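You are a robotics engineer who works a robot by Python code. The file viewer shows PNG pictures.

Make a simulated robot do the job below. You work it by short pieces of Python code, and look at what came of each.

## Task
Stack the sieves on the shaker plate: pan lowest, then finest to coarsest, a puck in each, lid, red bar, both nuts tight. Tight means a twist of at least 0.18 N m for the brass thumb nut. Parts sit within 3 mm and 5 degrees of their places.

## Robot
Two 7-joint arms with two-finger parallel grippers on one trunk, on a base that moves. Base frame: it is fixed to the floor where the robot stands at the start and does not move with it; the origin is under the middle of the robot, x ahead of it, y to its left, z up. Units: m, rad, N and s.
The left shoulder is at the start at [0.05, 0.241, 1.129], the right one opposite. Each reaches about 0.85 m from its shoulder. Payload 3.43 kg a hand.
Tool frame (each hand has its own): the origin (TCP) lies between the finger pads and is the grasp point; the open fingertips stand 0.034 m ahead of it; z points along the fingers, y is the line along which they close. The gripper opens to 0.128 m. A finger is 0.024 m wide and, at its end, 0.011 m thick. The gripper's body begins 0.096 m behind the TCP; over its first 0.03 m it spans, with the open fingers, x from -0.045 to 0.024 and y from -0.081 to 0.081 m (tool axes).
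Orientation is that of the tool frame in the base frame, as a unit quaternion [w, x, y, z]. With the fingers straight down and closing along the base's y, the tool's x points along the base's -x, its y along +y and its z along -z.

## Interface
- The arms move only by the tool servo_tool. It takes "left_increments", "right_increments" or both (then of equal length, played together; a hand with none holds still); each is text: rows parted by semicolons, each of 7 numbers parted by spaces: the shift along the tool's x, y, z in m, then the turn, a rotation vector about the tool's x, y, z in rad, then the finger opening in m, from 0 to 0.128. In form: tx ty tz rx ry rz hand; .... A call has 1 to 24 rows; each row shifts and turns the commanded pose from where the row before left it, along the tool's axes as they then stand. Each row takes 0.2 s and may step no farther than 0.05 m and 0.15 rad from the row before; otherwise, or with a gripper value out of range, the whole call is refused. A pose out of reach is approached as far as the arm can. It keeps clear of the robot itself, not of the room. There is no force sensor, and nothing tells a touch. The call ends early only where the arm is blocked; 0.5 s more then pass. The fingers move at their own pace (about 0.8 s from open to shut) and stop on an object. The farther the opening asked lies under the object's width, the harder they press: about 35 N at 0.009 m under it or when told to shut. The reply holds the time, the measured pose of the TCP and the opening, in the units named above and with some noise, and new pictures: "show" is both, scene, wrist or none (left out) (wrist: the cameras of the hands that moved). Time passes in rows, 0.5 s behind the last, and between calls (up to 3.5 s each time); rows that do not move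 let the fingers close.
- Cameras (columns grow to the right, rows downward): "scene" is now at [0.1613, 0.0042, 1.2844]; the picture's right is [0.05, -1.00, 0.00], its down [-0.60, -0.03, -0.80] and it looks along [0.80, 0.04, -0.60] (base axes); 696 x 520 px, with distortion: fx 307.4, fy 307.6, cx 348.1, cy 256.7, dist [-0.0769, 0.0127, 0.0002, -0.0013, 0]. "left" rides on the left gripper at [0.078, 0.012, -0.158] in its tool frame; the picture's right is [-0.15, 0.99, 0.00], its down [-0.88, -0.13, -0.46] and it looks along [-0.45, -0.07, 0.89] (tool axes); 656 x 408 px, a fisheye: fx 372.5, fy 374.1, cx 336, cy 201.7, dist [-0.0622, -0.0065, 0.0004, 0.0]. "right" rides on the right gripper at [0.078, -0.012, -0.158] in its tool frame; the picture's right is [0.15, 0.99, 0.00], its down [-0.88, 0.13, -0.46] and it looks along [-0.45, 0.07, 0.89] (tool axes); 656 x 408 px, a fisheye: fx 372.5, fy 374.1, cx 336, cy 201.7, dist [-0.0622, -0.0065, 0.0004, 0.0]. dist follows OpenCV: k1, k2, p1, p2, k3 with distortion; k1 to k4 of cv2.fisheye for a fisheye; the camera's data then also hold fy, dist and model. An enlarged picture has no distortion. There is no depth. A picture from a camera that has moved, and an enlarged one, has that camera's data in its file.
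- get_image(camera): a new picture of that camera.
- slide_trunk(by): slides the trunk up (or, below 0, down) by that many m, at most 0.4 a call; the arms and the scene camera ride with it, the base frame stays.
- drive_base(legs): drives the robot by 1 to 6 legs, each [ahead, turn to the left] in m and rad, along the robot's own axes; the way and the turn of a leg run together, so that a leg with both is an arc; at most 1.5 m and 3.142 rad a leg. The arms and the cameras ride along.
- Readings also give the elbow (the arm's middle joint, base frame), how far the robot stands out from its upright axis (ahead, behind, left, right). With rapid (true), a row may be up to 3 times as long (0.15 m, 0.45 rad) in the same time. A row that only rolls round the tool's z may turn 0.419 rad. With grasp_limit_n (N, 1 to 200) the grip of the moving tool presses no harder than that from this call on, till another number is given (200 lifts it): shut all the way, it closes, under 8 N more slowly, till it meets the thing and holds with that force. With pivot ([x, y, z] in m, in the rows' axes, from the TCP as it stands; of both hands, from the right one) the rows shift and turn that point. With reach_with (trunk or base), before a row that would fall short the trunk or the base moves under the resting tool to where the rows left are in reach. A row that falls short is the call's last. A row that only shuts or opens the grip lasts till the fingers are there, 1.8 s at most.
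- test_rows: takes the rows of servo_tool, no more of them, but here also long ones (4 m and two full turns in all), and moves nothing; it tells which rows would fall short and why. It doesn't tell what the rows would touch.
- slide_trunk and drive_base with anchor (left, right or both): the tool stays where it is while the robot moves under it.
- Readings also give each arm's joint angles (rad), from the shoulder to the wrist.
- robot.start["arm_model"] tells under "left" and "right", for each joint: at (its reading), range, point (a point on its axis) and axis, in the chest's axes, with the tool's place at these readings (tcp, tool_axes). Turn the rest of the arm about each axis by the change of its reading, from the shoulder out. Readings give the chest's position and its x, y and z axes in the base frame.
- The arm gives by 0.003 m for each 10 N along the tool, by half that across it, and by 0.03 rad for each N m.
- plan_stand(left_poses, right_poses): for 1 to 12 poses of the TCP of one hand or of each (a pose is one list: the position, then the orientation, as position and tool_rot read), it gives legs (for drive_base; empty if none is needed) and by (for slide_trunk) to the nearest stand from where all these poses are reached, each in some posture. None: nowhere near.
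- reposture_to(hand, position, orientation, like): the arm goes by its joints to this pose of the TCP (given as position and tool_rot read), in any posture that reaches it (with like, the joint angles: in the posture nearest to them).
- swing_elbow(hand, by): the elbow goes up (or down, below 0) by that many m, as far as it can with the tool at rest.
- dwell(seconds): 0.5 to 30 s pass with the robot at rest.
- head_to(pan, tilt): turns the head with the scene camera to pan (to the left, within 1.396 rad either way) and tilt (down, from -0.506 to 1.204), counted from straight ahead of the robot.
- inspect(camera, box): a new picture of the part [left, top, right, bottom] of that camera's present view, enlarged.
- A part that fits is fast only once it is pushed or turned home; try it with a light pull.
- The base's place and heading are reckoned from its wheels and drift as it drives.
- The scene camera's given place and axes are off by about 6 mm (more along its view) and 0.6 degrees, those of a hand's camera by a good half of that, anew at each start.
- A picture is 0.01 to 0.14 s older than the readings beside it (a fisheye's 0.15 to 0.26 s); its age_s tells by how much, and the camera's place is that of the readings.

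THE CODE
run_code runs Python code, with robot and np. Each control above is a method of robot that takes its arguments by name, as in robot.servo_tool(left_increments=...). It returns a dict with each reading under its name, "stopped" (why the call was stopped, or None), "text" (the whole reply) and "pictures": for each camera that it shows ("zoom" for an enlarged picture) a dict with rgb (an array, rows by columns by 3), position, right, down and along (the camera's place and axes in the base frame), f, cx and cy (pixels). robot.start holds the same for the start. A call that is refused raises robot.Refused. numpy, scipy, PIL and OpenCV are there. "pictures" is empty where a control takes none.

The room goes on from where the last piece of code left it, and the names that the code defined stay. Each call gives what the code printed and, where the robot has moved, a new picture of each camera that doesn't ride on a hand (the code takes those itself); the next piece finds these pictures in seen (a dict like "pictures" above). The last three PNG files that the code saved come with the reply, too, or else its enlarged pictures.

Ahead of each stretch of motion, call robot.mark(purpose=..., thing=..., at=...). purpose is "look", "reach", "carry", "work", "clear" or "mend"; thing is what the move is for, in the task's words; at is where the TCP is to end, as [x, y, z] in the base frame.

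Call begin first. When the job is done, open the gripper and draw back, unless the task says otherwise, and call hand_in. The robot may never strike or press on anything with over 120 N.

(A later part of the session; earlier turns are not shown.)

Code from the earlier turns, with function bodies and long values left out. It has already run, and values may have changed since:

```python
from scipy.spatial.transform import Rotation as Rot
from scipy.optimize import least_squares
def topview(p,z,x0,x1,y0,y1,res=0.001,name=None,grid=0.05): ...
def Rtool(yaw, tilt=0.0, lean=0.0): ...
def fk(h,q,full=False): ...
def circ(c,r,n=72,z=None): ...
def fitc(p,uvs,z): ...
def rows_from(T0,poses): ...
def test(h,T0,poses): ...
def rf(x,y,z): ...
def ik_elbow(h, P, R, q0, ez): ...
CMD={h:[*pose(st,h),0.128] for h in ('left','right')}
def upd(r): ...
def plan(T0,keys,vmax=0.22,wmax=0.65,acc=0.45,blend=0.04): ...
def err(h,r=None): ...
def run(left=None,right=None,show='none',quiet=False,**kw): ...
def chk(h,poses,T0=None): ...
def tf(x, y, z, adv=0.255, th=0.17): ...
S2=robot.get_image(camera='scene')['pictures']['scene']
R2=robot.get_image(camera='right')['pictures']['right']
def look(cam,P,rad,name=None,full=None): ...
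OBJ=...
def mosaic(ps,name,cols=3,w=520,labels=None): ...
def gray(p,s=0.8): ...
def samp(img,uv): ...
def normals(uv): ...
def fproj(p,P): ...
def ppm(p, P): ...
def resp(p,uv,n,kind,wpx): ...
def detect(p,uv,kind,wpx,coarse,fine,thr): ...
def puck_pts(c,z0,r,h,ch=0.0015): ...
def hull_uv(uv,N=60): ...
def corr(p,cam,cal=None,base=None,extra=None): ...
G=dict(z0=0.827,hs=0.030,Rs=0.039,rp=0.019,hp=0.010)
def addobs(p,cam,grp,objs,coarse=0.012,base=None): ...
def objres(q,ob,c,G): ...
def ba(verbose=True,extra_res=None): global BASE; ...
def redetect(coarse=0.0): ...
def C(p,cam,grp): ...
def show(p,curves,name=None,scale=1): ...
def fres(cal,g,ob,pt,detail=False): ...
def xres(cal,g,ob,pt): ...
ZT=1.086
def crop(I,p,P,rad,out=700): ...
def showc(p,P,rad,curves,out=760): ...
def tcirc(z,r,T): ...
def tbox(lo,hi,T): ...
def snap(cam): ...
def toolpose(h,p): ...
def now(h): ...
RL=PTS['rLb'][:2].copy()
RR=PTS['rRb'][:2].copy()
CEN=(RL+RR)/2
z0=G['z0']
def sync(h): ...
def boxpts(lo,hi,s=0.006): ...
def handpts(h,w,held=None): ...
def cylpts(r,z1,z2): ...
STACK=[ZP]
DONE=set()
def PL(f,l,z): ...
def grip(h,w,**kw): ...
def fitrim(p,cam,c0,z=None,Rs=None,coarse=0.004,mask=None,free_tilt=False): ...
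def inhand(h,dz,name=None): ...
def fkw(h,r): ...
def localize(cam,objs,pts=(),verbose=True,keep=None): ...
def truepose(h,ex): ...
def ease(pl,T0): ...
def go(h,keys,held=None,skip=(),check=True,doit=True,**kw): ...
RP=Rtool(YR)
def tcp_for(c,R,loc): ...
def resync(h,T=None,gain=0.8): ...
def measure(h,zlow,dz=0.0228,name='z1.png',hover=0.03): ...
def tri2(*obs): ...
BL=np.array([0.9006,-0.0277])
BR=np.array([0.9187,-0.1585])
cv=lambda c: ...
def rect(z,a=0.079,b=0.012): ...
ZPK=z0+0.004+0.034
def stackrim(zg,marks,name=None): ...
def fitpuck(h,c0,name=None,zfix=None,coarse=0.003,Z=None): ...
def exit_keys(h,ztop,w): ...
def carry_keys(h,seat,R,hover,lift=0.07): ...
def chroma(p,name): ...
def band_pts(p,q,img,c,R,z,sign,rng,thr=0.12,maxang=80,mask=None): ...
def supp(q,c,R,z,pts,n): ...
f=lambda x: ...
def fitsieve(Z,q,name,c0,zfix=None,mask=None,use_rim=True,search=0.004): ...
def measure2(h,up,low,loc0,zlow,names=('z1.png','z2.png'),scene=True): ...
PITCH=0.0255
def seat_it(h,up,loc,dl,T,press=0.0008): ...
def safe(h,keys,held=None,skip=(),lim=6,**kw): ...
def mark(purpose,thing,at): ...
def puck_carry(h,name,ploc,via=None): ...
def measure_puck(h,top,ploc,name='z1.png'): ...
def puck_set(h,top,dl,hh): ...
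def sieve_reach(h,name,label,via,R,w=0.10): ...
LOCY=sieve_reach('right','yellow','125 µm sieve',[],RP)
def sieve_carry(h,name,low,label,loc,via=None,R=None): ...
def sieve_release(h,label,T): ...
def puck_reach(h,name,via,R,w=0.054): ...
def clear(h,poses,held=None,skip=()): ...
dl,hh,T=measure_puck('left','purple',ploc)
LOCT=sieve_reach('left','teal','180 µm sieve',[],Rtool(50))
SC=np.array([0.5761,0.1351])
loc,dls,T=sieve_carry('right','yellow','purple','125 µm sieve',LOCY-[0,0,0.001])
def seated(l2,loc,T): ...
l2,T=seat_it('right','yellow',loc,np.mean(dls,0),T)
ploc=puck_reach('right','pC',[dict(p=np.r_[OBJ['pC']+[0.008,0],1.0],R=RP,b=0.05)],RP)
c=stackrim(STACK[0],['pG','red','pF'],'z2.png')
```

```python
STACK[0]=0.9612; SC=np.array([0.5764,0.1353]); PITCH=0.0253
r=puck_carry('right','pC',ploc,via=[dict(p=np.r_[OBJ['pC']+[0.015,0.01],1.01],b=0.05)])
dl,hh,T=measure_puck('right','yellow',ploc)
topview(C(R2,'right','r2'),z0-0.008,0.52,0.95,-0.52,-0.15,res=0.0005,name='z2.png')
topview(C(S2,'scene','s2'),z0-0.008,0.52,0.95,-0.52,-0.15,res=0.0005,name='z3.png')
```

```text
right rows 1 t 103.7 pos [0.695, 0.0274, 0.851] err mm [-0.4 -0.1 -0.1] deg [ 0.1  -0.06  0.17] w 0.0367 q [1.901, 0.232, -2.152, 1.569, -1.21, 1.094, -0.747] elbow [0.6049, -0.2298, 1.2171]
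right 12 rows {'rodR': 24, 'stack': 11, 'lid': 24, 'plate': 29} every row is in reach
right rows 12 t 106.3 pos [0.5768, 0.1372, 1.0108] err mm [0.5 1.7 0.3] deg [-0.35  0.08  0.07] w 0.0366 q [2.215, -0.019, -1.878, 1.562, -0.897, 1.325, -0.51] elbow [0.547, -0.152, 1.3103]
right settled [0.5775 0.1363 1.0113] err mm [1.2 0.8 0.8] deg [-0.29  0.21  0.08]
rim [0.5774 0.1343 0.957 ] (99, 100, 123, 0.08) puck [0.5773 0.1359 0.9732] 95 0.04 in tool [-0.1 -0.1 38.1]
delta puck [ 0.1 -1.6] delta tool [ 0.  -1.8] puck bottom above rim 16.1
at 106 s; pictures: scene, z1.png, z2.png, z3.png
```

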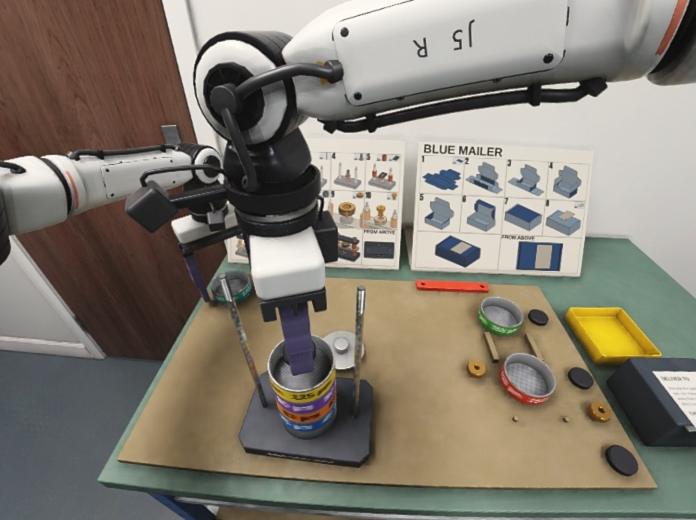

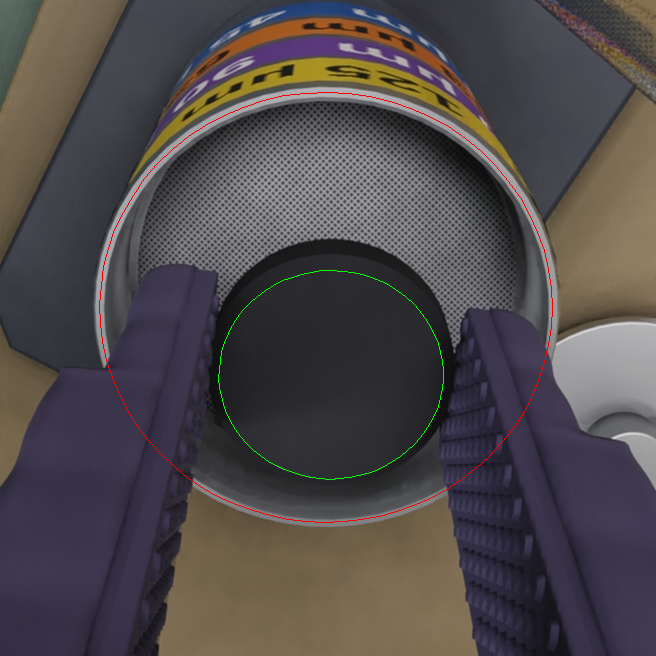

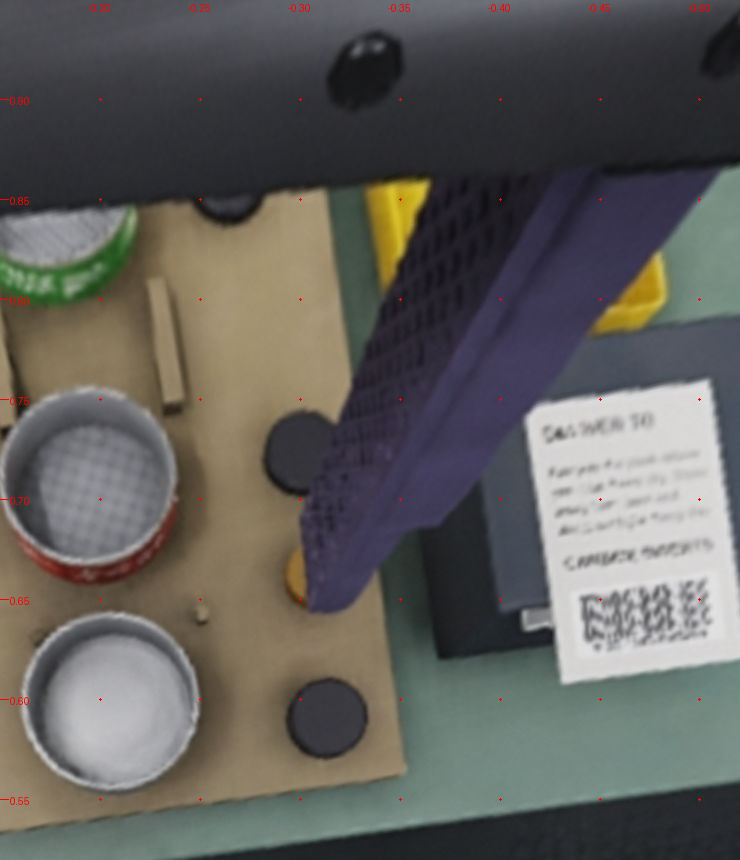

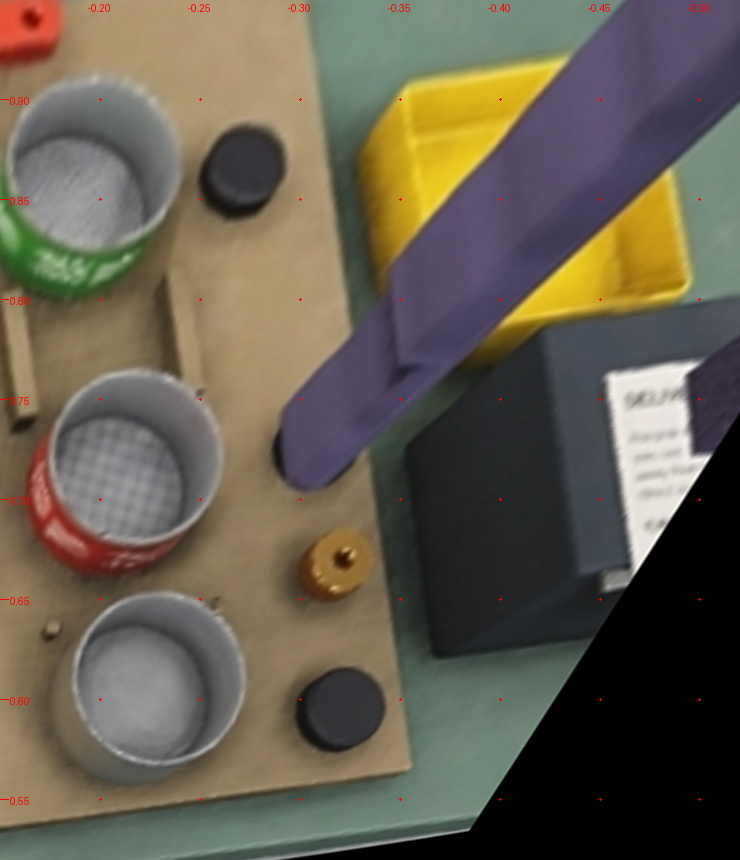

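```python
def ease(pl,T0):
    a=pl[-2] if len(pl)>1 else T0; b=pl[-1]; d=np.linalg.norm(b[0]-a[0])
    if d<0.0015: return pl
    rv=Rot.from_matrix(a[1].T@b[1]).as_rotvec()
    return pl[:-1]+[(a[0]+(b[0]-a[0])*f,a[1]@Rot.from_rotvec(f*rv).as_matrix(),b[2]) for f in ((0.8,0.97) if d>0.004 else (0.93,))]+[b]
_clear3=clear
def clear(h,poses,held=None,skip=()):
    out=_clear3(h,poses,held,skip)
    u=(BL-BR)/np.linalg.norm(BL-BR); v=np.array([u[1],-u[0]])
    BOX={'box':(np.array([0.68,-0.425]),0.056,0.066,0.875),'tray':(np.array([0.835,-0.39]),0.055,0.06,0.84)}
    if 'bar' not in DONE: BOX['bar']=((BL+BR)/2,0.012,0.079,z0+0.01)
    for k,(c,a,b,zt) in BOX.items():
        m=9
        if k in skip: continue
        for (p,R,w) in poses:
            if p[2]>0.96: continue
            X=handpts(h,w,held)@R.T+p; D=X[:,:2]-c
            d=np.hypot(np.maximum(np.abs(D@v)-a,0),np.maximum(np.abs(D@u)-b,0)); m=min(m,np.hypot(d,np.maximum(X[:,2]-zt,0)).min())
        if m<0.03: out[k]=round(m*1000)
    return out
def puck_reach(h,name,via,R,w=0.054,w0=0.10):
    tl=np.r_[OBJ[name],ZPK]
    pl=safe(h,exit_keys(h,STACK[0],w0)+[dict(v_,w=w) for v_ in via]+[dict(p=tl+[0,0,0.07],R=R,w=w,b=0.04),dict(p=tl,v=0.08)],skip=['stack'] if w0<0.09 else [])
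    mark('reach','puck',tl); r=run(**{h:pl})
    T=now(h); c,n,e=fitpuck(h,[*OBJ[name],z0],'z1.png',zfix=z0); zt=(T[0][2]+r[h+'_position'][2])/2; l=T[1].T@(c-T[0]); print(name,c,n,e,'in tool',(l*1000).round(1),'TCP above board',round((zt-z0)*1000,1))
    return np.array([l[0],-0.0009 if h=='left' else 0,zt-z0-0.0005])
puck_set('right','yellow',np.array([-0.0002,-0.0015]),0.0125)
ploc=puck_reach('right','pE',[],RP,w0=0.054)
c=stackrim(STACK[0],['pG','red','pF'],'z2.png'); print(fitpuck('scene',[*SC,c[2]-0.025],zfix=STACK[0]-0.0245,coarse=0.004))
```

```text
right rows 6 t 107.6 pos [0.5767, 0.1353, 0.9756] err mm [0.6 1.3 1.2] deg [-0.29  0.18  0.07] w 0.0366 q [2.166, -0.024, -1.922, 1.609, -0.951, 1.25, -0.48] elbow [0.5602, -0.1518, 1.2975]
right settled [0.577  0.1352 0.9757] err mm [0.9 1.2 1.3] deg [-0.2   0.25  0.09]
rim in tool [ 1.3  0.5 15.5] (97, 100, 114, 0.08)
right rows 1 t 108.6 pos [0.578, 0.132, 0.9745] err mm [ 1.5 -2.8 -0.7] deg [-0.29  0.18  0.07] w 0.042 q [2.166, -0.021, -1.923, 1.613, -0.953, 1.248, -0.48] elbow [0.5606, -0.1525, 1.2954]
right 22 rows {'rodL': 33, 'rodR': 12, 'green': 33, 'pE': 8} every row is in reach
right rows 22 t 113.2 pos [0.8495, -0.2612, 0.8512] err mm [0.6 0.7 0.5] deg [-0.26  0.02  0.07] w 0.0535 q [1.787, 0.681, -2.166, 1.059, -1.189, 1.267, -1.63] elbow [0.581, -0.36, 1.167]
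right settled [ 0.8486 -0.2626  0.8512] err mm [-0.2 -0.8  0.5] deg [-0.09  0.06  0.01]
pE [ 0.8494 -0.261   0.8127] 120 0.09 in tool [ 1.1  1.5 38.5] TCP above board 38.5
extra [ 0.3 -0.1 -0.1 -0.   0.   0.1] +- [0.5 0.5 0.6 0.8 0.8 0.8] [('pG', 60, 0.23), ('red', 87, 0.45), ('pF', 60, 0.35)]
top rim [0.5763 0.1347 0.9604] z fixed [0.5758 0.1345 0.9612] 120 0.06 CEN [0.5761 0.1349]
(array([0.5759, 0.1324, 0.9367]), 116, 0.09)
at 113 s; pictures: scene, z1.png, z2.png
```

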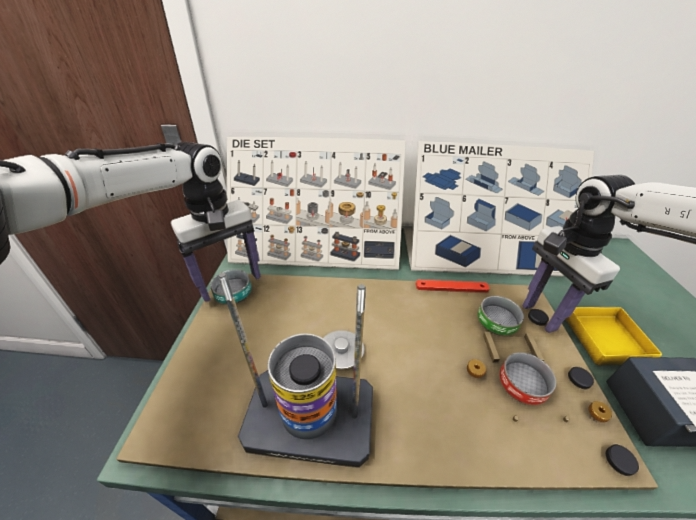

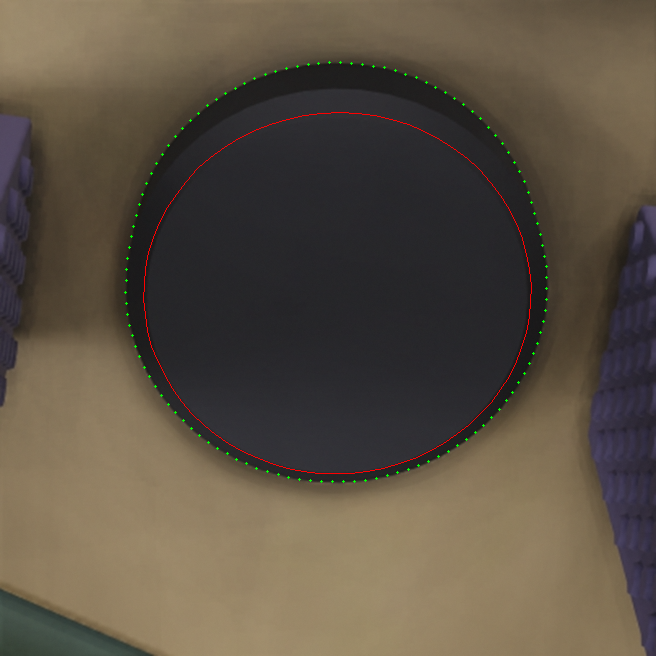

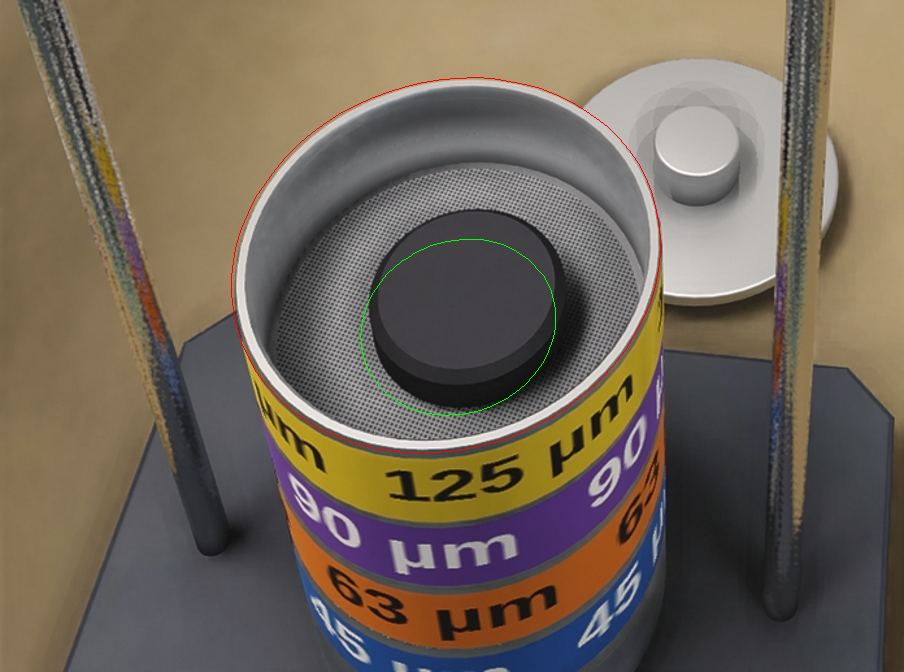

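```python
def edgefit(Z,q,c0,R,sign,thr=0.02,rng=0.0007,free_r=True,z=None):
    g=np.log(gray(Z,1.2)+10); c=np.array(c0,float); k=ppm(q,c); x=np.r_[c[:2],R]
    for it in range(3):
        uv=fproj(q,circ([x[0],x[1],c[2]],x[2],180)[:-1]); n=normals(uv); s=np.arange(-rng*k,rng*k,0.25); X=uv[:,None]+s[None,:,None]*n[:,None]
        rr=np.nan_to_num(samp(g,X-1.5*n[:,None])-samp(g,X+1.5*n[:,None])); rr=np.abs(rr) if sign==0 else sign*rr
        j=rr.argmax(1); ok=(rr.max(1)>thr)&(j>0)&(j<len(s)-1); pts=(uv+s[j][:,None]*n)[ok]; nn=n[ok]
        so=least_squares(lambda y:supp(q,y,y[2] if free_r else R,c[2],pts,nn)/k*1000,x,loss='cauchy',f_scale=0.08,x_scale=0.001); x=so.x
    return x,pts,float(np.median(np.abs(so.fun)))
snap('scene'); ex=localize('scene',['pG','red','pF'])
Z=look('scene',[*SC,STACK[0]-0.012],0.048); q=corr(Z,'scene',extra=ex)
cs,pts,i=fitsieve(Z,q,'yellow',[*SC,STACK[0]],zfix=STACK[0]); print('sieve',cs,i)
for dz in (0.011,0.0125,0.014):
    x,p2,e=edgefit(Z,q,[0.5759+(dz-0.013)*0.55,0.1324,STACK[0]-dz],0.0168,1); print(dz,x,len(p2),e,'off',((x[:2]-cs[:2])*1000).round(1),((x[:2]-CEN)*1000).round(1))
I=show(q,[circ(cs,G['Rs']),circ([x[0],x[1],STACK[0]-dz],x[2])],None,1.3); I.save('z1.png')
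Z2=look('scene',[*OBJ['pG'],z0+0.006],0.035); x,p2,e=edgefit(Z2,corr(Z2,'scene',extra=ex),[*OBJ['pG'],z0+G['hp']],0.0168,1); print('ref puck',x,e)
Z3=look('scene',[*CEN,ZT-0.01],0.08); show(corr(Z3,'scene',extra=ex),[circ([*RL,ZT],0.003),circ([*RR,ZT],0.003)],'z2.png',1.6)
```

```text
extra [ 0.2 -0.1 -0.1 -0.   0.   0.1] +- [0.5 0.5 0.6 0.8 0.8 0.8] [('pG', 60, 0.17), ('red', 88, 0.44), ('pF', 60, 0.35)]
sieve [0.5758 0.1344 0.9612] (100, 100, 160, 0.14)
0.011 [0.5752 0.1318 0.0168] 180 0.04305004762191104 off [-0.7 -2.7] [-0.9 -3.1]
0.0125 [0.5761 0.1322 0.0169] 180 0.04859819892557017 off [ 0.2 -2.3] [ 0.  -2.7]
0.014 [0.577  0.1326 0.017 ] 180 0.04764302859643929 off [ 1.2 -1.9] [ 0.9 -2.3]
ref puck [ 0.5889 -0.3096  0.017 ] 0.03619934296446847
at 113 s; pictures: z1.png, z2.png
```

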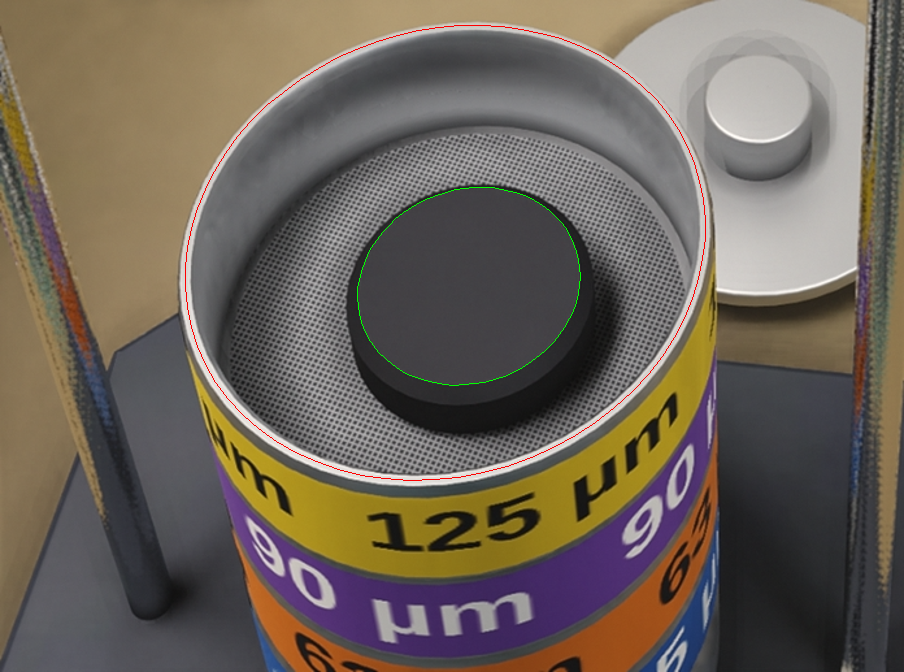

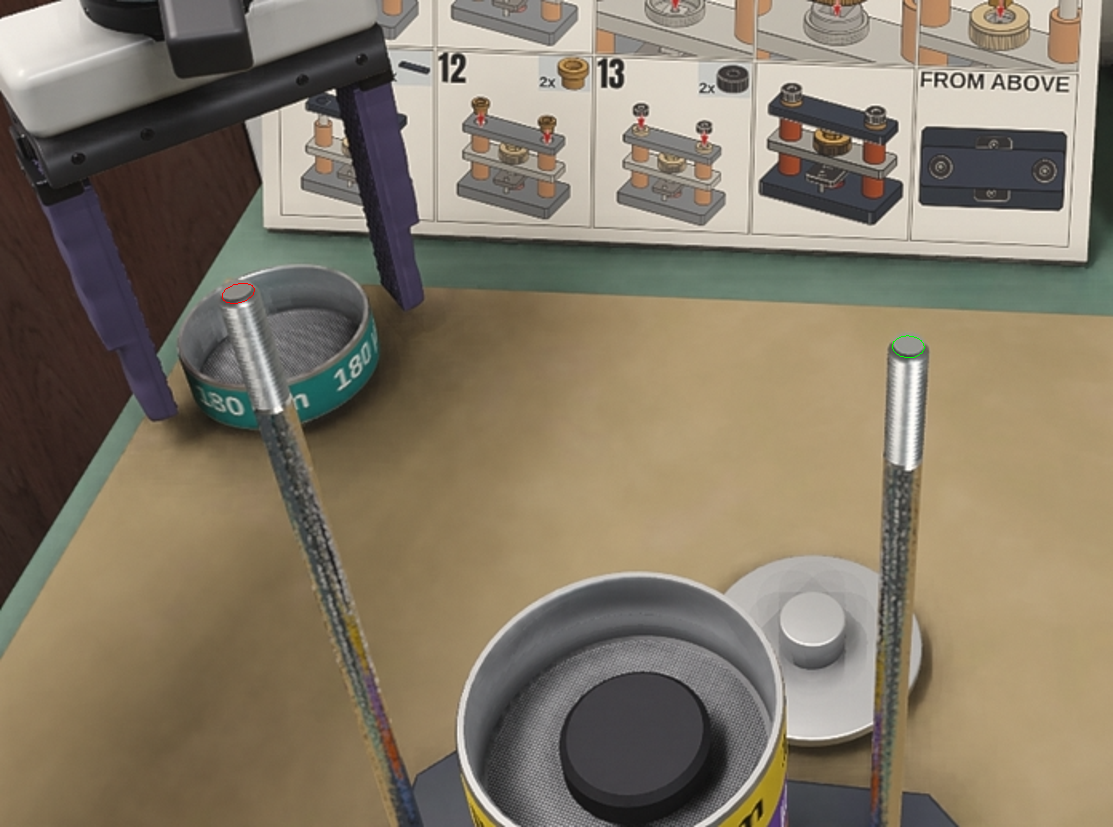

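```python
SC=np.array([0.5759,0.1346])
def carry_keys(h,seat,R,hover,lift=0.07):
    s=1 if h=='left' else -1; p=CMD[h][0]; zc=max(1.025,seat[2]+hover+0.016)
    return [dict(p=p+[0,0,lift],b=0.04),dict(p=PL(0.125,0.015*s,zc),R=R,b=0.05),dict(p=np.r_[seat[:2],zc+0.004],R=R,b=min(0.03,zc-seat[2]-hover)),dict(p=seat+[0,0,hover],v=0.1)]
loc,dls,T=sieve_carry('left','teal','yellow','180 µm sieve',LOCT-[0,0,0.0015])
```

```text
left rows 1 t 114.7 pos [0.7971, 0.3729, 0.8628] err mm [-1.2 -0.4 -1. ] deg [ 0.05 -0.1  -0.35] w 0.0799 q [1.714, 0.428, -2.049, 0.852, 1.953, -1.347, 1.072] elbow [0.5061, 0.4152, 1.157]
left 16 rows {'rodL': 22, 'rodR': 21, 'stack': 23} every row is in reach
left rows 16 t 118.2 pos [0.5756, 0.1327, 1.0376] err mm [ 0.7 -1.6  1.4] deg [0.18 0.14 0.01] w 0.0799 q [2.311, 0.403, -1.92, 1.887, 2.215, -1.377, 2.424] elbow [0.4401, 0.399, 1.3203]
left settled [0.5753 0.1329 1.0376] err mm [ 0.4 -1.4  1.4] deg [ 0.23  0.17 -0.03]
left held [0.5763 0.1332 1.0181] (85, 97, 149, 0.09) lower [0.5773 0.1336 0.9612] (94, 100, 0, 0.04) delta mm [1.1 0.3]
scene held [0.5748 0.1347 1.0181] (64, 69, 80, 0.09) lower [0.576  0.1348 0.9612] (98, 100, 0, 0.11) delta mm [1.2 0.2]
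in tool [-0.5 -0.9 19.4]
at 118 s; pictures: scene, z1.png, z2.png
```

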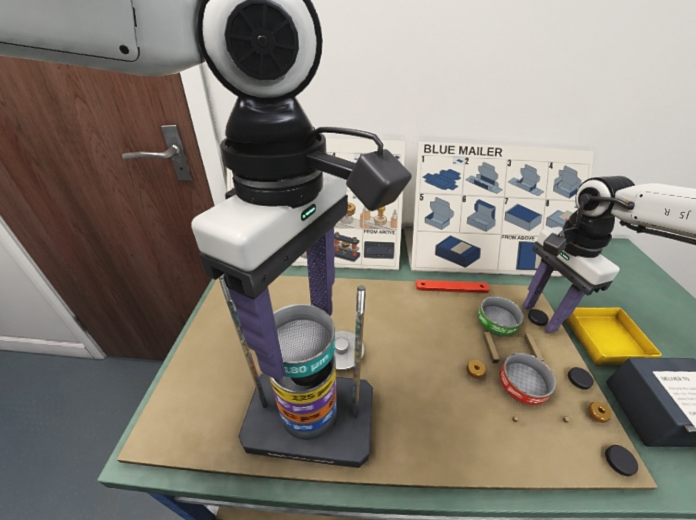

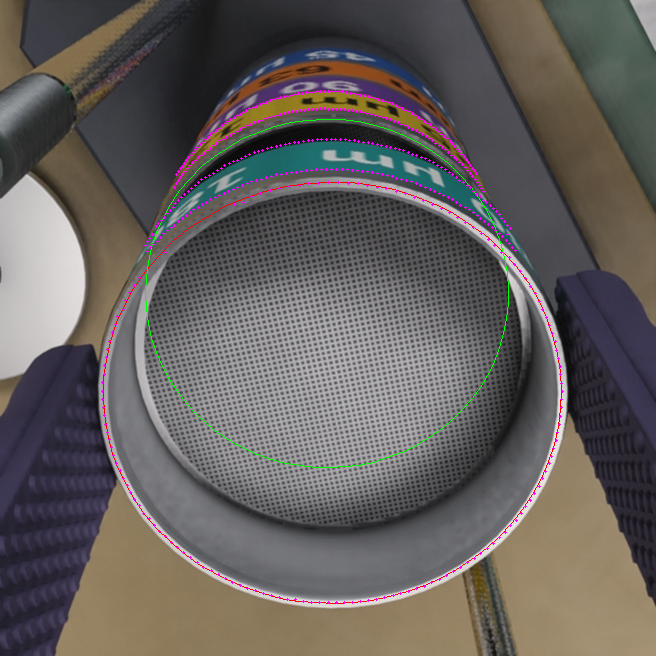

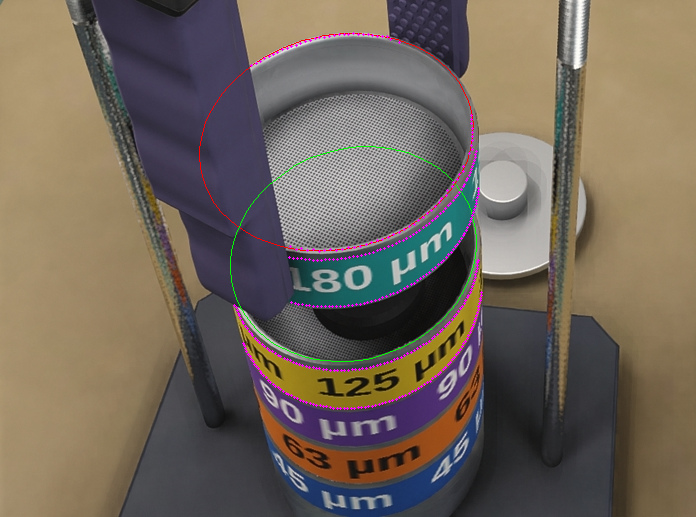

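```python
l2,T=seat_it('left','teal',loc,np.mean(dls,0)+[0.0001,0.0003],T); seated(l2,loc,T)
sieve_release('left','180 µm sieve',T)
PARK=np.array([0.60,0.45,1.02])
pl=safe('left',exit_keys('left',STACK[0],0.10)+[dict(p=PL(0.115,0.16,1.05),R=Rtool(45),b=0.07),dict(p=PARK,R=Rtool(15))])
mark('clear','180 µm sieve',PARK); r=run(left=pl)
c=stackrim(STACK[0],['pG','red','pF'],'z1.png')
```

```text
left rows 6 t 119.5 pos [0.575, 0.1352, 1.005] err mm [-1.1  0.3  1.2] deg [ 0.14 -0.18 -0.09] w 0.0799 q [2.262, 0.401, -1.955, 1.932, 2.149, -1.309, 2.456] elbow [0.4468, 0.3987, 1.309]
left settled [0.5776 0.1354 1.0057] err mm [1.5 0.5 1.9] deg [ 0.11 -0.07 -0.04]
shift in hand mm [-0.   0.  -0.1] rim [0.5787 0.1357 0.9864] expected rim z 0.9865
scene rim [0.5766 0.1355 0.985 ] (63, 69, 84, 0.07)
left rows 1 t 120.4 pos [0.5761, 0.1337, 1.0025] err mm [-0.1 -1.5 -2.4] deg [ 0.07 -0.09 -0.09] w 0.1002 q [2.26, 0.401, -1.957, 1.936, 2.145, -1.304, 2.457] elbow [0.45, 0.3976, 1.3103]
left 16 rows {'rodL': 17, 'stack': 10} every row is in reach
left rows 16 t 123.7 pos [0.5993, 0.4499, 1.0195] err mm [-0.7 -0.1 -0.5] deg [ 0.26 -0.2   0.06] w 0.1002 q [2.225, 1.131, -2.0, 1.726, 1.854, -1.698, 0.67] elbow [0.3177, 0.5494, 1.2103]
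extra [ 0.2 -0.1 -0.1 -0.1  0.   0.1] +- [0.5 0.5 0.6 0.8 0.8 0.8] [('pG', 60, 0.16), ('red', 88, 0.45), ('pF', 60, 0.35)]
top rim [0.5766 0.1356 0.985 ] z fixed [0.5757 0.135  0.9865] 120 0.08 CEN [0.5761 0.1349]
at 124 s; pictures: scene, z2.png, z1.png
```

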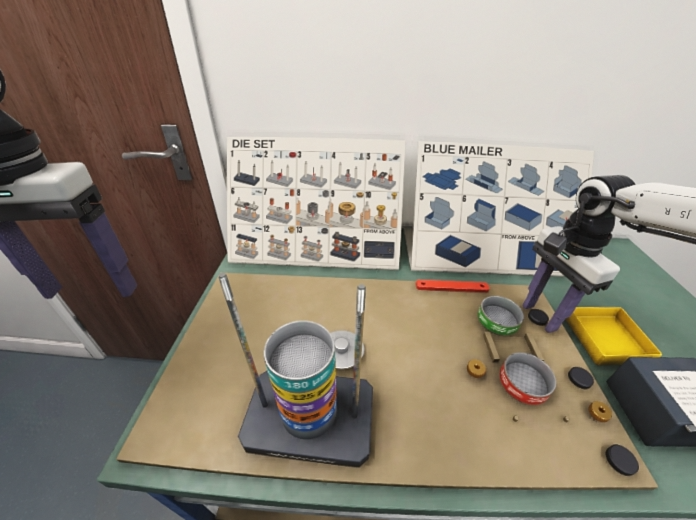

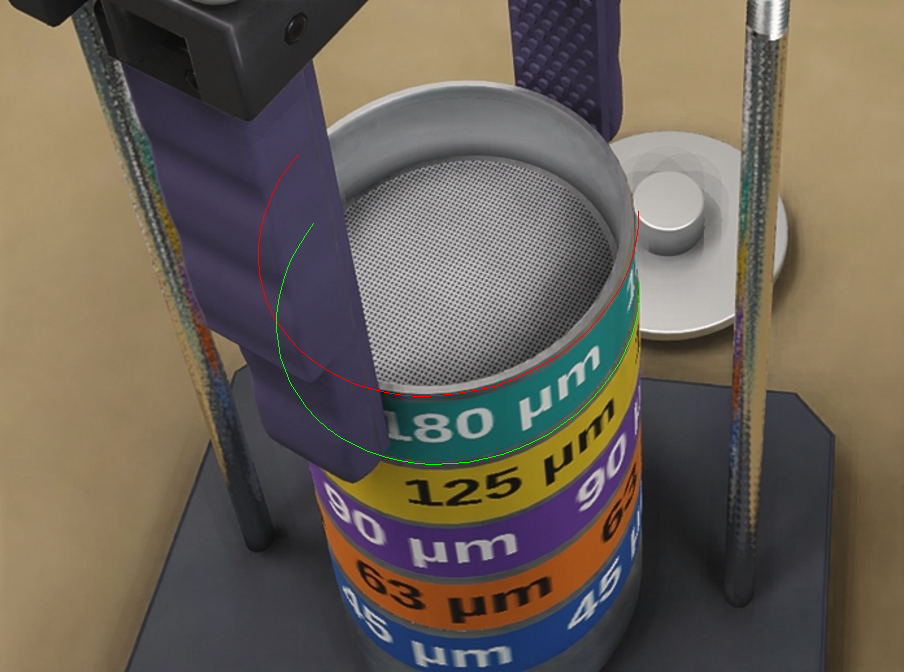

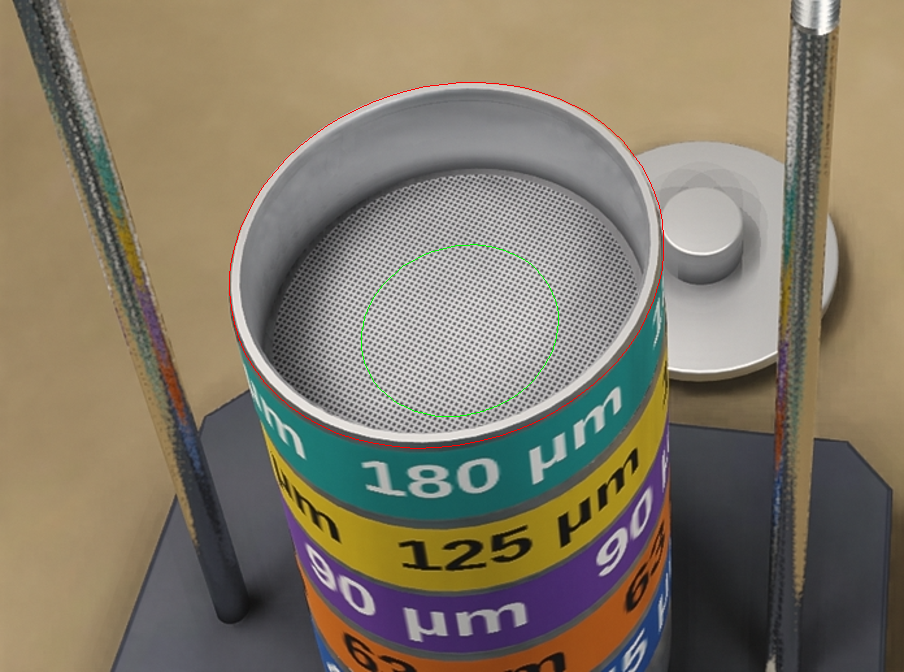

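```python
STACK[0]=0.9857; PITCH=0.025; SC=np.array([0.5761,0.1352]); MESH=0.023
r=puck_carry('right','pE',ploc)
dl,hh,T=measure_puck('right','teal',ploc)
```

```text
right rows 1 t 124.5 pos [0.8496, -0.2614, 0.8509] err mm [0.6 0.7 0.1] deg [-0.06 -0.1   0.07] w 0.0368 q [1.785, 0.682, -2.166, 1.061, -1.189, 1.267, -1.63] elbow [0.5774, -0.3599, 1.1707]
right 19 rows {'rodR': 32, 'stack': 13, 'green': 25} every row is in reach
right rows 19 t 128.4 pos [0.575, 0.1353, 1.0359] err mm [-1.6  1.1 -0.8] deg [-0.1   0.06  0.07] w 0.0368 q [2.253, -0.003, -1.848, 1.543, -0.864, 1.374, -0.525] elbow [0.5446, -0.1603, 1.3151]
right settled [0.5758 0.1334 1.0362] err mm [-0.8 -0.8 -0.6] deg [-0.17  0.03  0.06]
rim [0.5766 0.1339 0.9851] (93, 100, 125, 0.06) puck [0.5751 0.1344 0.9981] 96 0.06 in tool [ 1.3 -0.  38. ]
delta puck [ 1.5 -0.5] delta tool [0.9 0.5] puck bottom above rim 13.0
at 128 s; pictures: scene, z1.png
```

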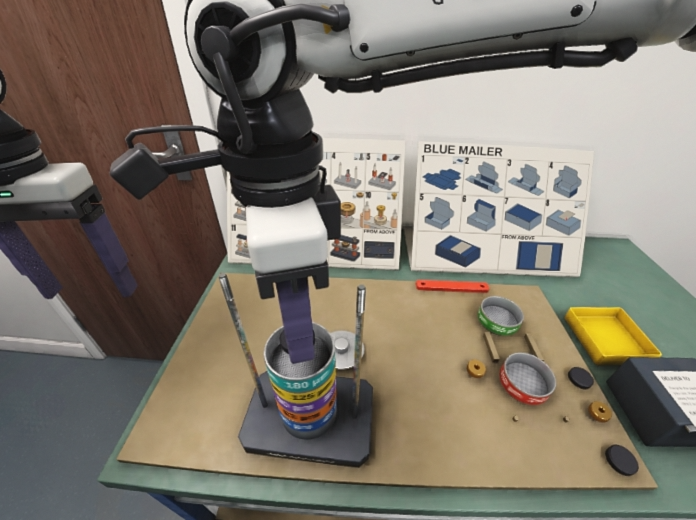

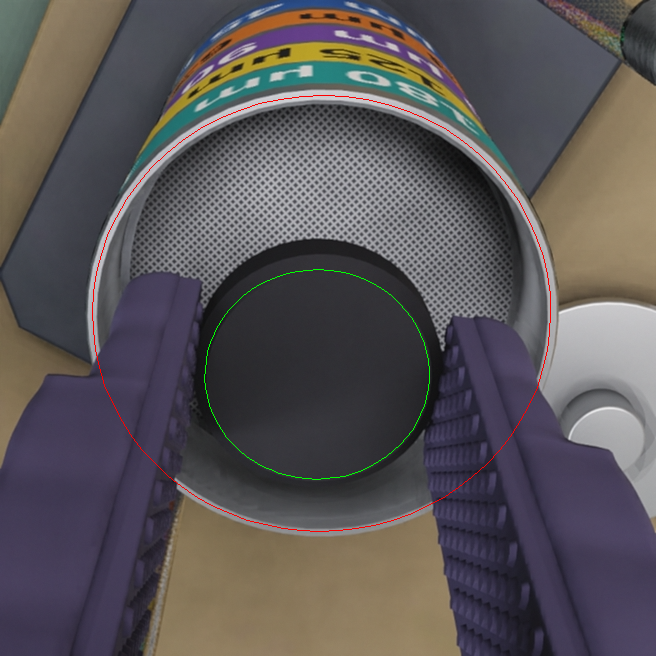

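```python
def puck_set(h,top,dl,hh,pl_xy):
    p=CMD[h][0]+np.r_[dl,0]; d=hh+MESH-0.0008
    r=go(h,[dict(p=p+[0,0,-0.012],v=0.08,b=0.004),dict(p=p+[0,0,-d],v=0.05)],check=False)
    T=now(h); Z=look(h,[*SC,STACK[0]-0.005],0.055); q=corr(Z,h); c,pts,i=fitsieve(Z,q,top,[*SC,STACK[0]],search=0.003); l=T[1].T@(c-T[0]); print('rim in tool',(l*1000).round(1),i); show(q,[circ(c,G['Rs'])],'z1.png')
    assert np.hypot(*(l[:2]-pl_xy))<0.0015 and l[2]<0.0185, 'off centre'
    mark('clear','puck',PL(0,0,max(1.03,STACK[0]+0.075))); resync(h,T,0.6); r=grip(h,0.042)
def puck_check(top,marks,name='z2.png'):
    snap('scene'); ex=localize('scene',marks); Z=look('scene',[*SC,STACK[0]-0.012],0.052); q=corr(Z,'scene',extra=ex)
    cs,pts,i=fitsieve(Z,q,top,[*SC,STACK[0]],zfix=STACK[0]); cp=fitpuck('scene',[*SC,STACK[0]-0.0245],zfix=STACK[0]-0.0245,coarse=0.004)[0]
    x,p2,e=edgefit(Z,q,[cp[0],cp[1],STACK[0]-0.013],0.017,1); print('sieve',cs,'puck',x,len(p2),'off sieve mm',((x[:2]-cs[:2])*1000).round(1),'off axis',((x[:2]-CEN)*1000).round(1))
    show(q,[circ(cs,G['Rs']),circ([x[0],x[1],STACK[0]-0.013],x[2])],name,1.2); return cs
puck_set('right','teal',dl,hh,np.array([0.0013,0]))
RQ=Rtool(-80)
LOCR=sieve_reach('right','red','250 µm sieve',[dict(p=PL(0.125,-0.15,1.03),R=Rtool(-72),b=0.07)],RQ)
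cs=puck_check('teal',['pG','green'])
```

```text
right rows 6 t 129.9 pos [0.5786, 0.1335, 1.0016] err mm [ 0.5 -0.2  0.1] deg [-0.06 -0.1   0.07] w 0.0368 q [2.203, -0.01, -1.89, 1.585, -0.916, 1.302, -0.501] elbow [0.5557, -0.1597, 1.3052]
right settled [0.579  0.1325 1.0016] err mm [ 0.9 -1.2  0.1] deg [-0.17  0.09  0.07]
rim in tool [ 2.8  0.1 14.8] (94, 100, 118, 0.08)
Traceback (most recent call last):
  File "code69", line 13, in <module>
    puck_set('right','teal',dl,hh,np.array([0.0013,0]))
    ~~~~~~~~^^^^^^^^^^^^^^^^^^^^^^^^^^^^^^^^^^^^^^^^^^^
  File "code69", line 6, in puck_set
    assert np.hypot(*(l[:2]-pl_xy))<0.0015 and l[2]<0.0185, 'off centre'
           ^^^^^^^^^^^^^^^^^^^^^^^^^^^^^^^^^^^^^^^^^^^^^^^
AssertionError: off centre
at 130 s; pictures: scene, z1.png
```

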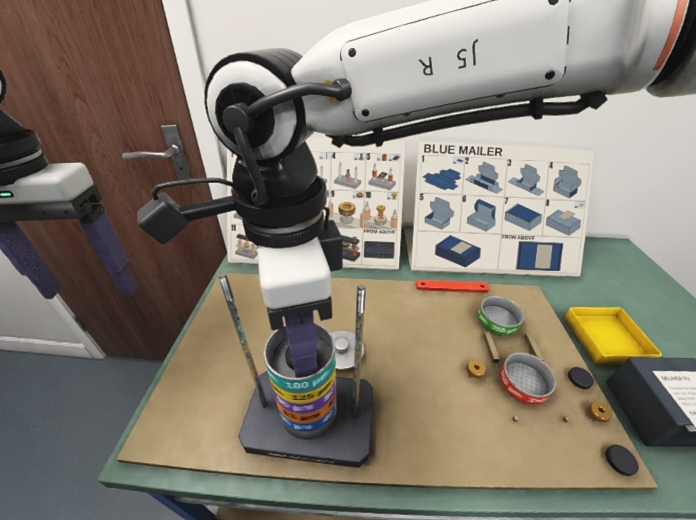

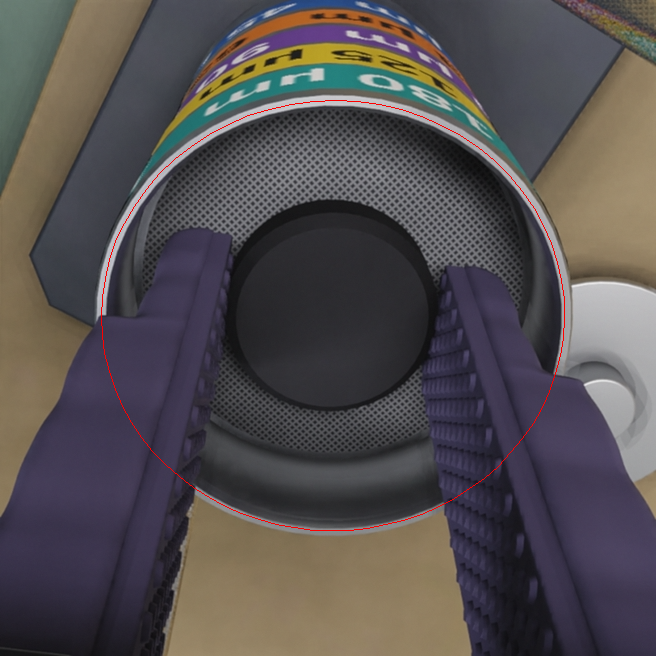

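```python
p=CMD['right'][0]+CMD['right'][1]@[0.0017,0,0]
r=run(right=[(p,CMD['right'][1],0.032),(p+[0,0,-0.0001],CMD['right'][1],0.032)])
T=now('right'); Z=look('right',[*SC,STACK[0]-0.005],0.055); q=corr(Z,'right'); c,pts,i=fitsieve(Z,q,'teal',[*SC,STACK[0]],search=0.003); l=T[1].T@(c-T[0]); print('rim in tool',(l*1000).round(1),i)
assert np.hypot(l[0]-0.0013,l[1])<0.0012
mark('clear','puck',PL(0,0,STACK[0]+0.075)); resync('right',T,0.6); r=grip('right',0.042)
RQ=Rtool(-80)
LOCR=sieve_reach('right','red','250 µm sieve',[dict(p=PL(0.125,-0.15,1.03),R=Rtool(-72),b=0.07)],RQ)
cs=puck_check('teal',['pG','green'])
```

```text
right rows 2 t 130.5 pos [0.5778, 0.1352, 1.0005] err mm [ 0.5  0.  -0.9] deg [-0.06 -0.1   0.07] w 0.0368 q [2.201, -0.014, -1.888, 1.581, -0.916, 1.302, -0.499] elbow [0.5564, -0.1536, 1.3053]
right settled [0.5771 0.135  1.0005] err mm [-0.2 -0.2 -1. ] deg [-0.06  0.01  0.16]
rim in tool [ 1.7 -0.5 14.7] (95, 100, 117, 0.06)
right rows 1 t 131.5 pos [0.5777, 0.1352, 1.0004] err mm [ 0.3  0.1 -0.5] deg [-0.06 -0.1   0.07] w 0.0417 q [2.201, -0.014, -1.888, 1.581, -0.916, 1.302, -0.499] elbow [0.5564, -0.1536, 1.3053]
right 19 rows {'rodR': 17, 'green': 31, 'red': 10, 'pegs': 18} every row is in reach
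right rows 19 t 135.4 pos [0.6929, -0.1973, 0.8637] err mm [ 0.3 -1.1 -0.3] deg [-0.07 -0.09  0.23] w 0.1003 q [1.99, 0.935, -2.192, 1.899, -1.421, 1.236, -0.742] elbow [0.5225, -0.4277, 1.1967]
right settled [ 0.6925 -0.1969  0.8636] err mm [-0.1 -0.7 -0.4] deg [-0.02 -0.1   0.25]
red in tool [ 0.9  2.  21. ] (98, 100, 153, 0.05)
extra [ 0.2 -0.  -0.2  0.2  0.2  0.1] +- [0.6 0.6 0.5 0.8 0.8 0.8] [('pG', 60, 0.25), ('green', 75, 0.3)]
sieve [0.5759 0.1356 0.9857] puck [0.5766 0.1362 0.0169] 180 off sieve mm [0.8 0.6] off axis [0.6 1.3]
at 135 s; pictures: scene, z2.png
```

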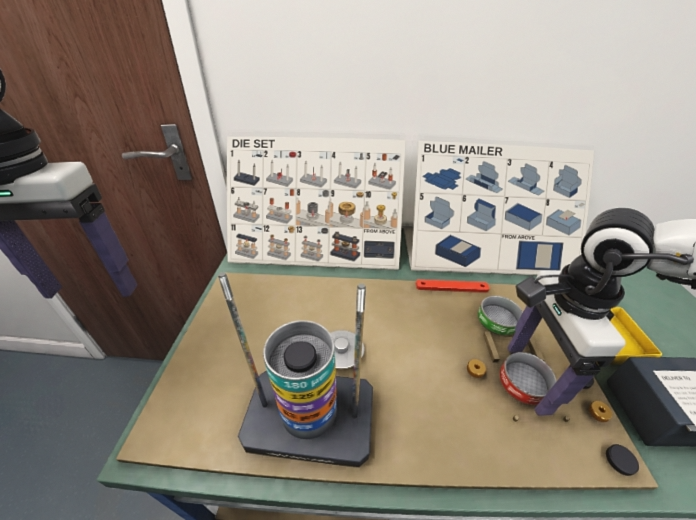

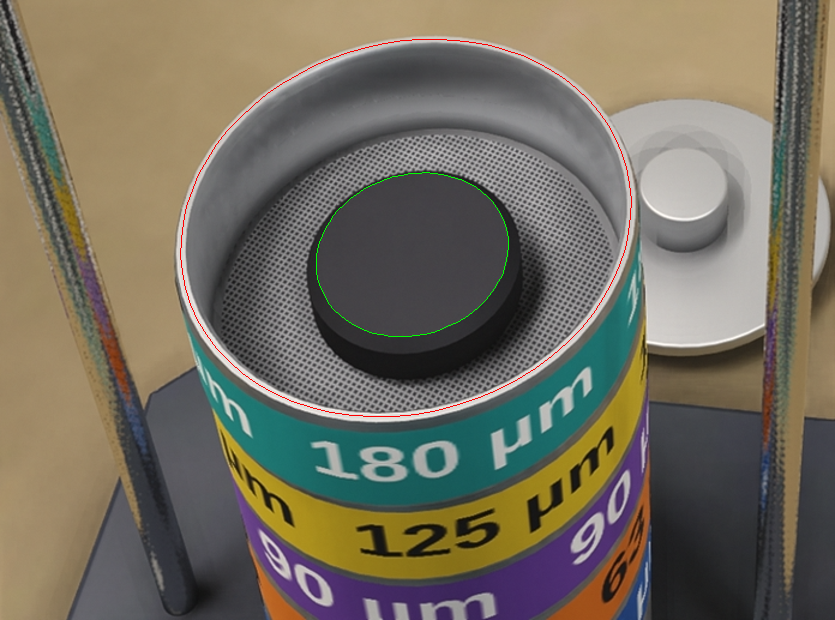

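```python
RP=RQ; SC=np.array([0.5760,0.1353])
loc,dls,T=sieve_carry('right','red','teal','250 µm sieve',LOCR)
```

```text
right rows 1 t 136.5 pos [0.6911, -0.197, 0.8639] err mm [-1.6 -0.2  0.2] deg [-0.07 -0.09  0.23] w 0.0799 q [1.991, 0.935, -2.192, 1.902, -1.421, 1.236, -0.74] elbow [0.5234, -0.4304, 1.1963]
right 17 rows {'rodL': 23, 'rodR': 21, 'stack': 23, 'n1': 22, 'pegs': 10} every row is in reach
right rows 17 t 140.0 pos [0.5774, 0.1343, 1.0597] err mm [ 1.1 -0.1 -1.4] deg [-0.07 -0.09  0.14] w 0.0799 q [2.238, 0.01, -1.775, 1.499, -0.888, 1.464, -0.225] elbow [0.5474, -0.1644, 1.3161]
right settled [0.5769 0.1334 1.0591] err mm [ 0.6 -1.1 -2. ] deg [-0.04  0.03  0.26]
right held [0.5765 0.1344 1.0397] (97, 100, 146, 0.09) lower [0.5756 0.1357 0.9857] (90, 96, 0, 0.08) delta mm [-1.   1.3]
scene held [0.5771 0.1352 1.0397] (72, 72, 108, 0.1) lower [0.5759 0.1359 0.9857] (93, 100, 0, 0.05) delta mm [-1.2  0.7]
in tool [ 1.  -0.1 19.5]
at 140 s; pictures: scene, z1.png, z2.png
```

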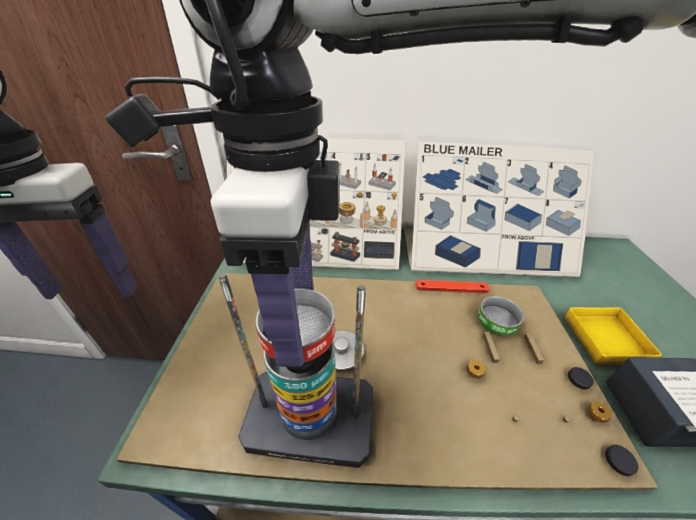

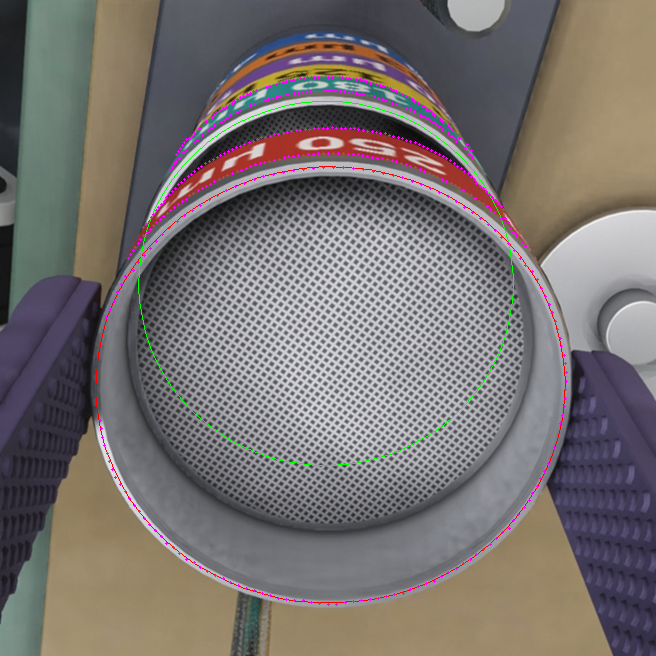

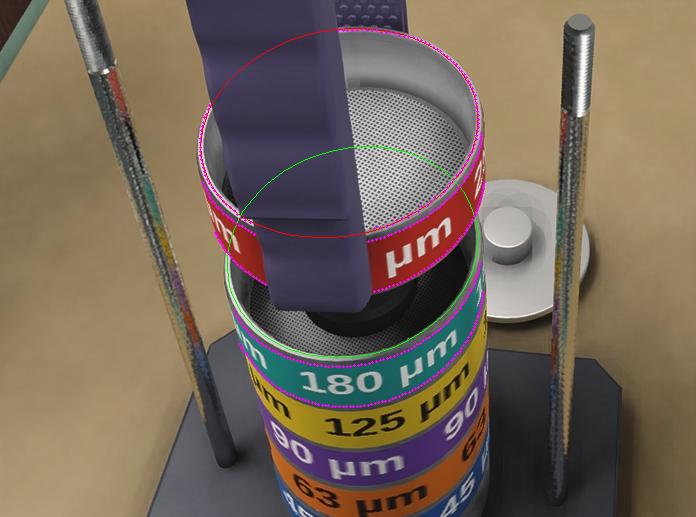

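```python
l2,T=seat_it('right','red',loc,np.mean(dls,0)+[0,-0.0002],T); seated(l2,loc,T)
sieve_release('right','250 µm sieve',T)
ploc=puck_reach('right','pG',[dict(p=PL(0.11,-0.15,1.05),b=0.07)],RP)
c=stackrim(STACK[0],['green'],'z2.png')
```

```text
right rows 6 t 141.3 pos [0.5753, 0.1355, 1.0309] err mm [ 0.1  0.3 -0.2] deg [ 0.01 -0.16  0.23] w 0.0799 q [2.199, 0.007, -1.803, 1.553, -0.929, 1.4, -0.192] elbow [0.5544, -0.1614, 1.3069]
right settled [0.576  0.1339 1.0314] err mm [ 0.9 -1.4  0.3] deg [-0.2  -0.    0.18]
shift in hand mm [-0.  -0.   0.1] rim [0.5757 0.1348 1.0118] expected rim z 1.0107
scene rim [0.5744 0.1356 1.0107] (70, 72, 103, 0.06)
right rows 1 t 142.1 pos [0.5753, 0.1355, 1.031] err mm [-0.2  0.6 -0.1] deg [ 0.01 -0.16  0.23] w 0.1003 q [2.201, 0.007, -1.803, 1.553, -0.929, 1.4, -0.192] elbow [0.5544, -0.1614, 1.3069]
right 23 rows {'rodR': 31, 'stack': 9, 'pG': 8, 'n2': 8} every row is in reach
right rows 23 t 146.9 pos [0.5893, -0.3086, 0.8498] err mm [ 0.7  0.7 -0.9] deg [ 0.01 -0.16 -0.18] w 0.0539 q [2.042, 1.545, -2.204, 2.244, -1.663, 1.435, -0.897] elbow [0.3769, -0.5162, 1.1282]
right settled [ 0.5898 -0.3092  0.851 ] err mm [1.3 0.1 0.3] deg [ 0.02 -0.02 -0.25]
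pG [ 0.5899 -0.3086  0.8127] 120 0.06 in tool [ 0.6  0.1 38.3] TCP above board 37.7
extra [ 0.2 -0.1 -0.2  0.1  0.1 -0.1] +- [0.7 0.6 1.  0.9 0.9 1. ] [('green', 89, 0.3)]
top rim [0.5748 0.1355 1.0101] z fixed [0.5743 0.1352 1.0107] 120 0.09 CEN [0.5761 0.1349]
at 147 s; pictures: scene, z1.png, z2.png
```

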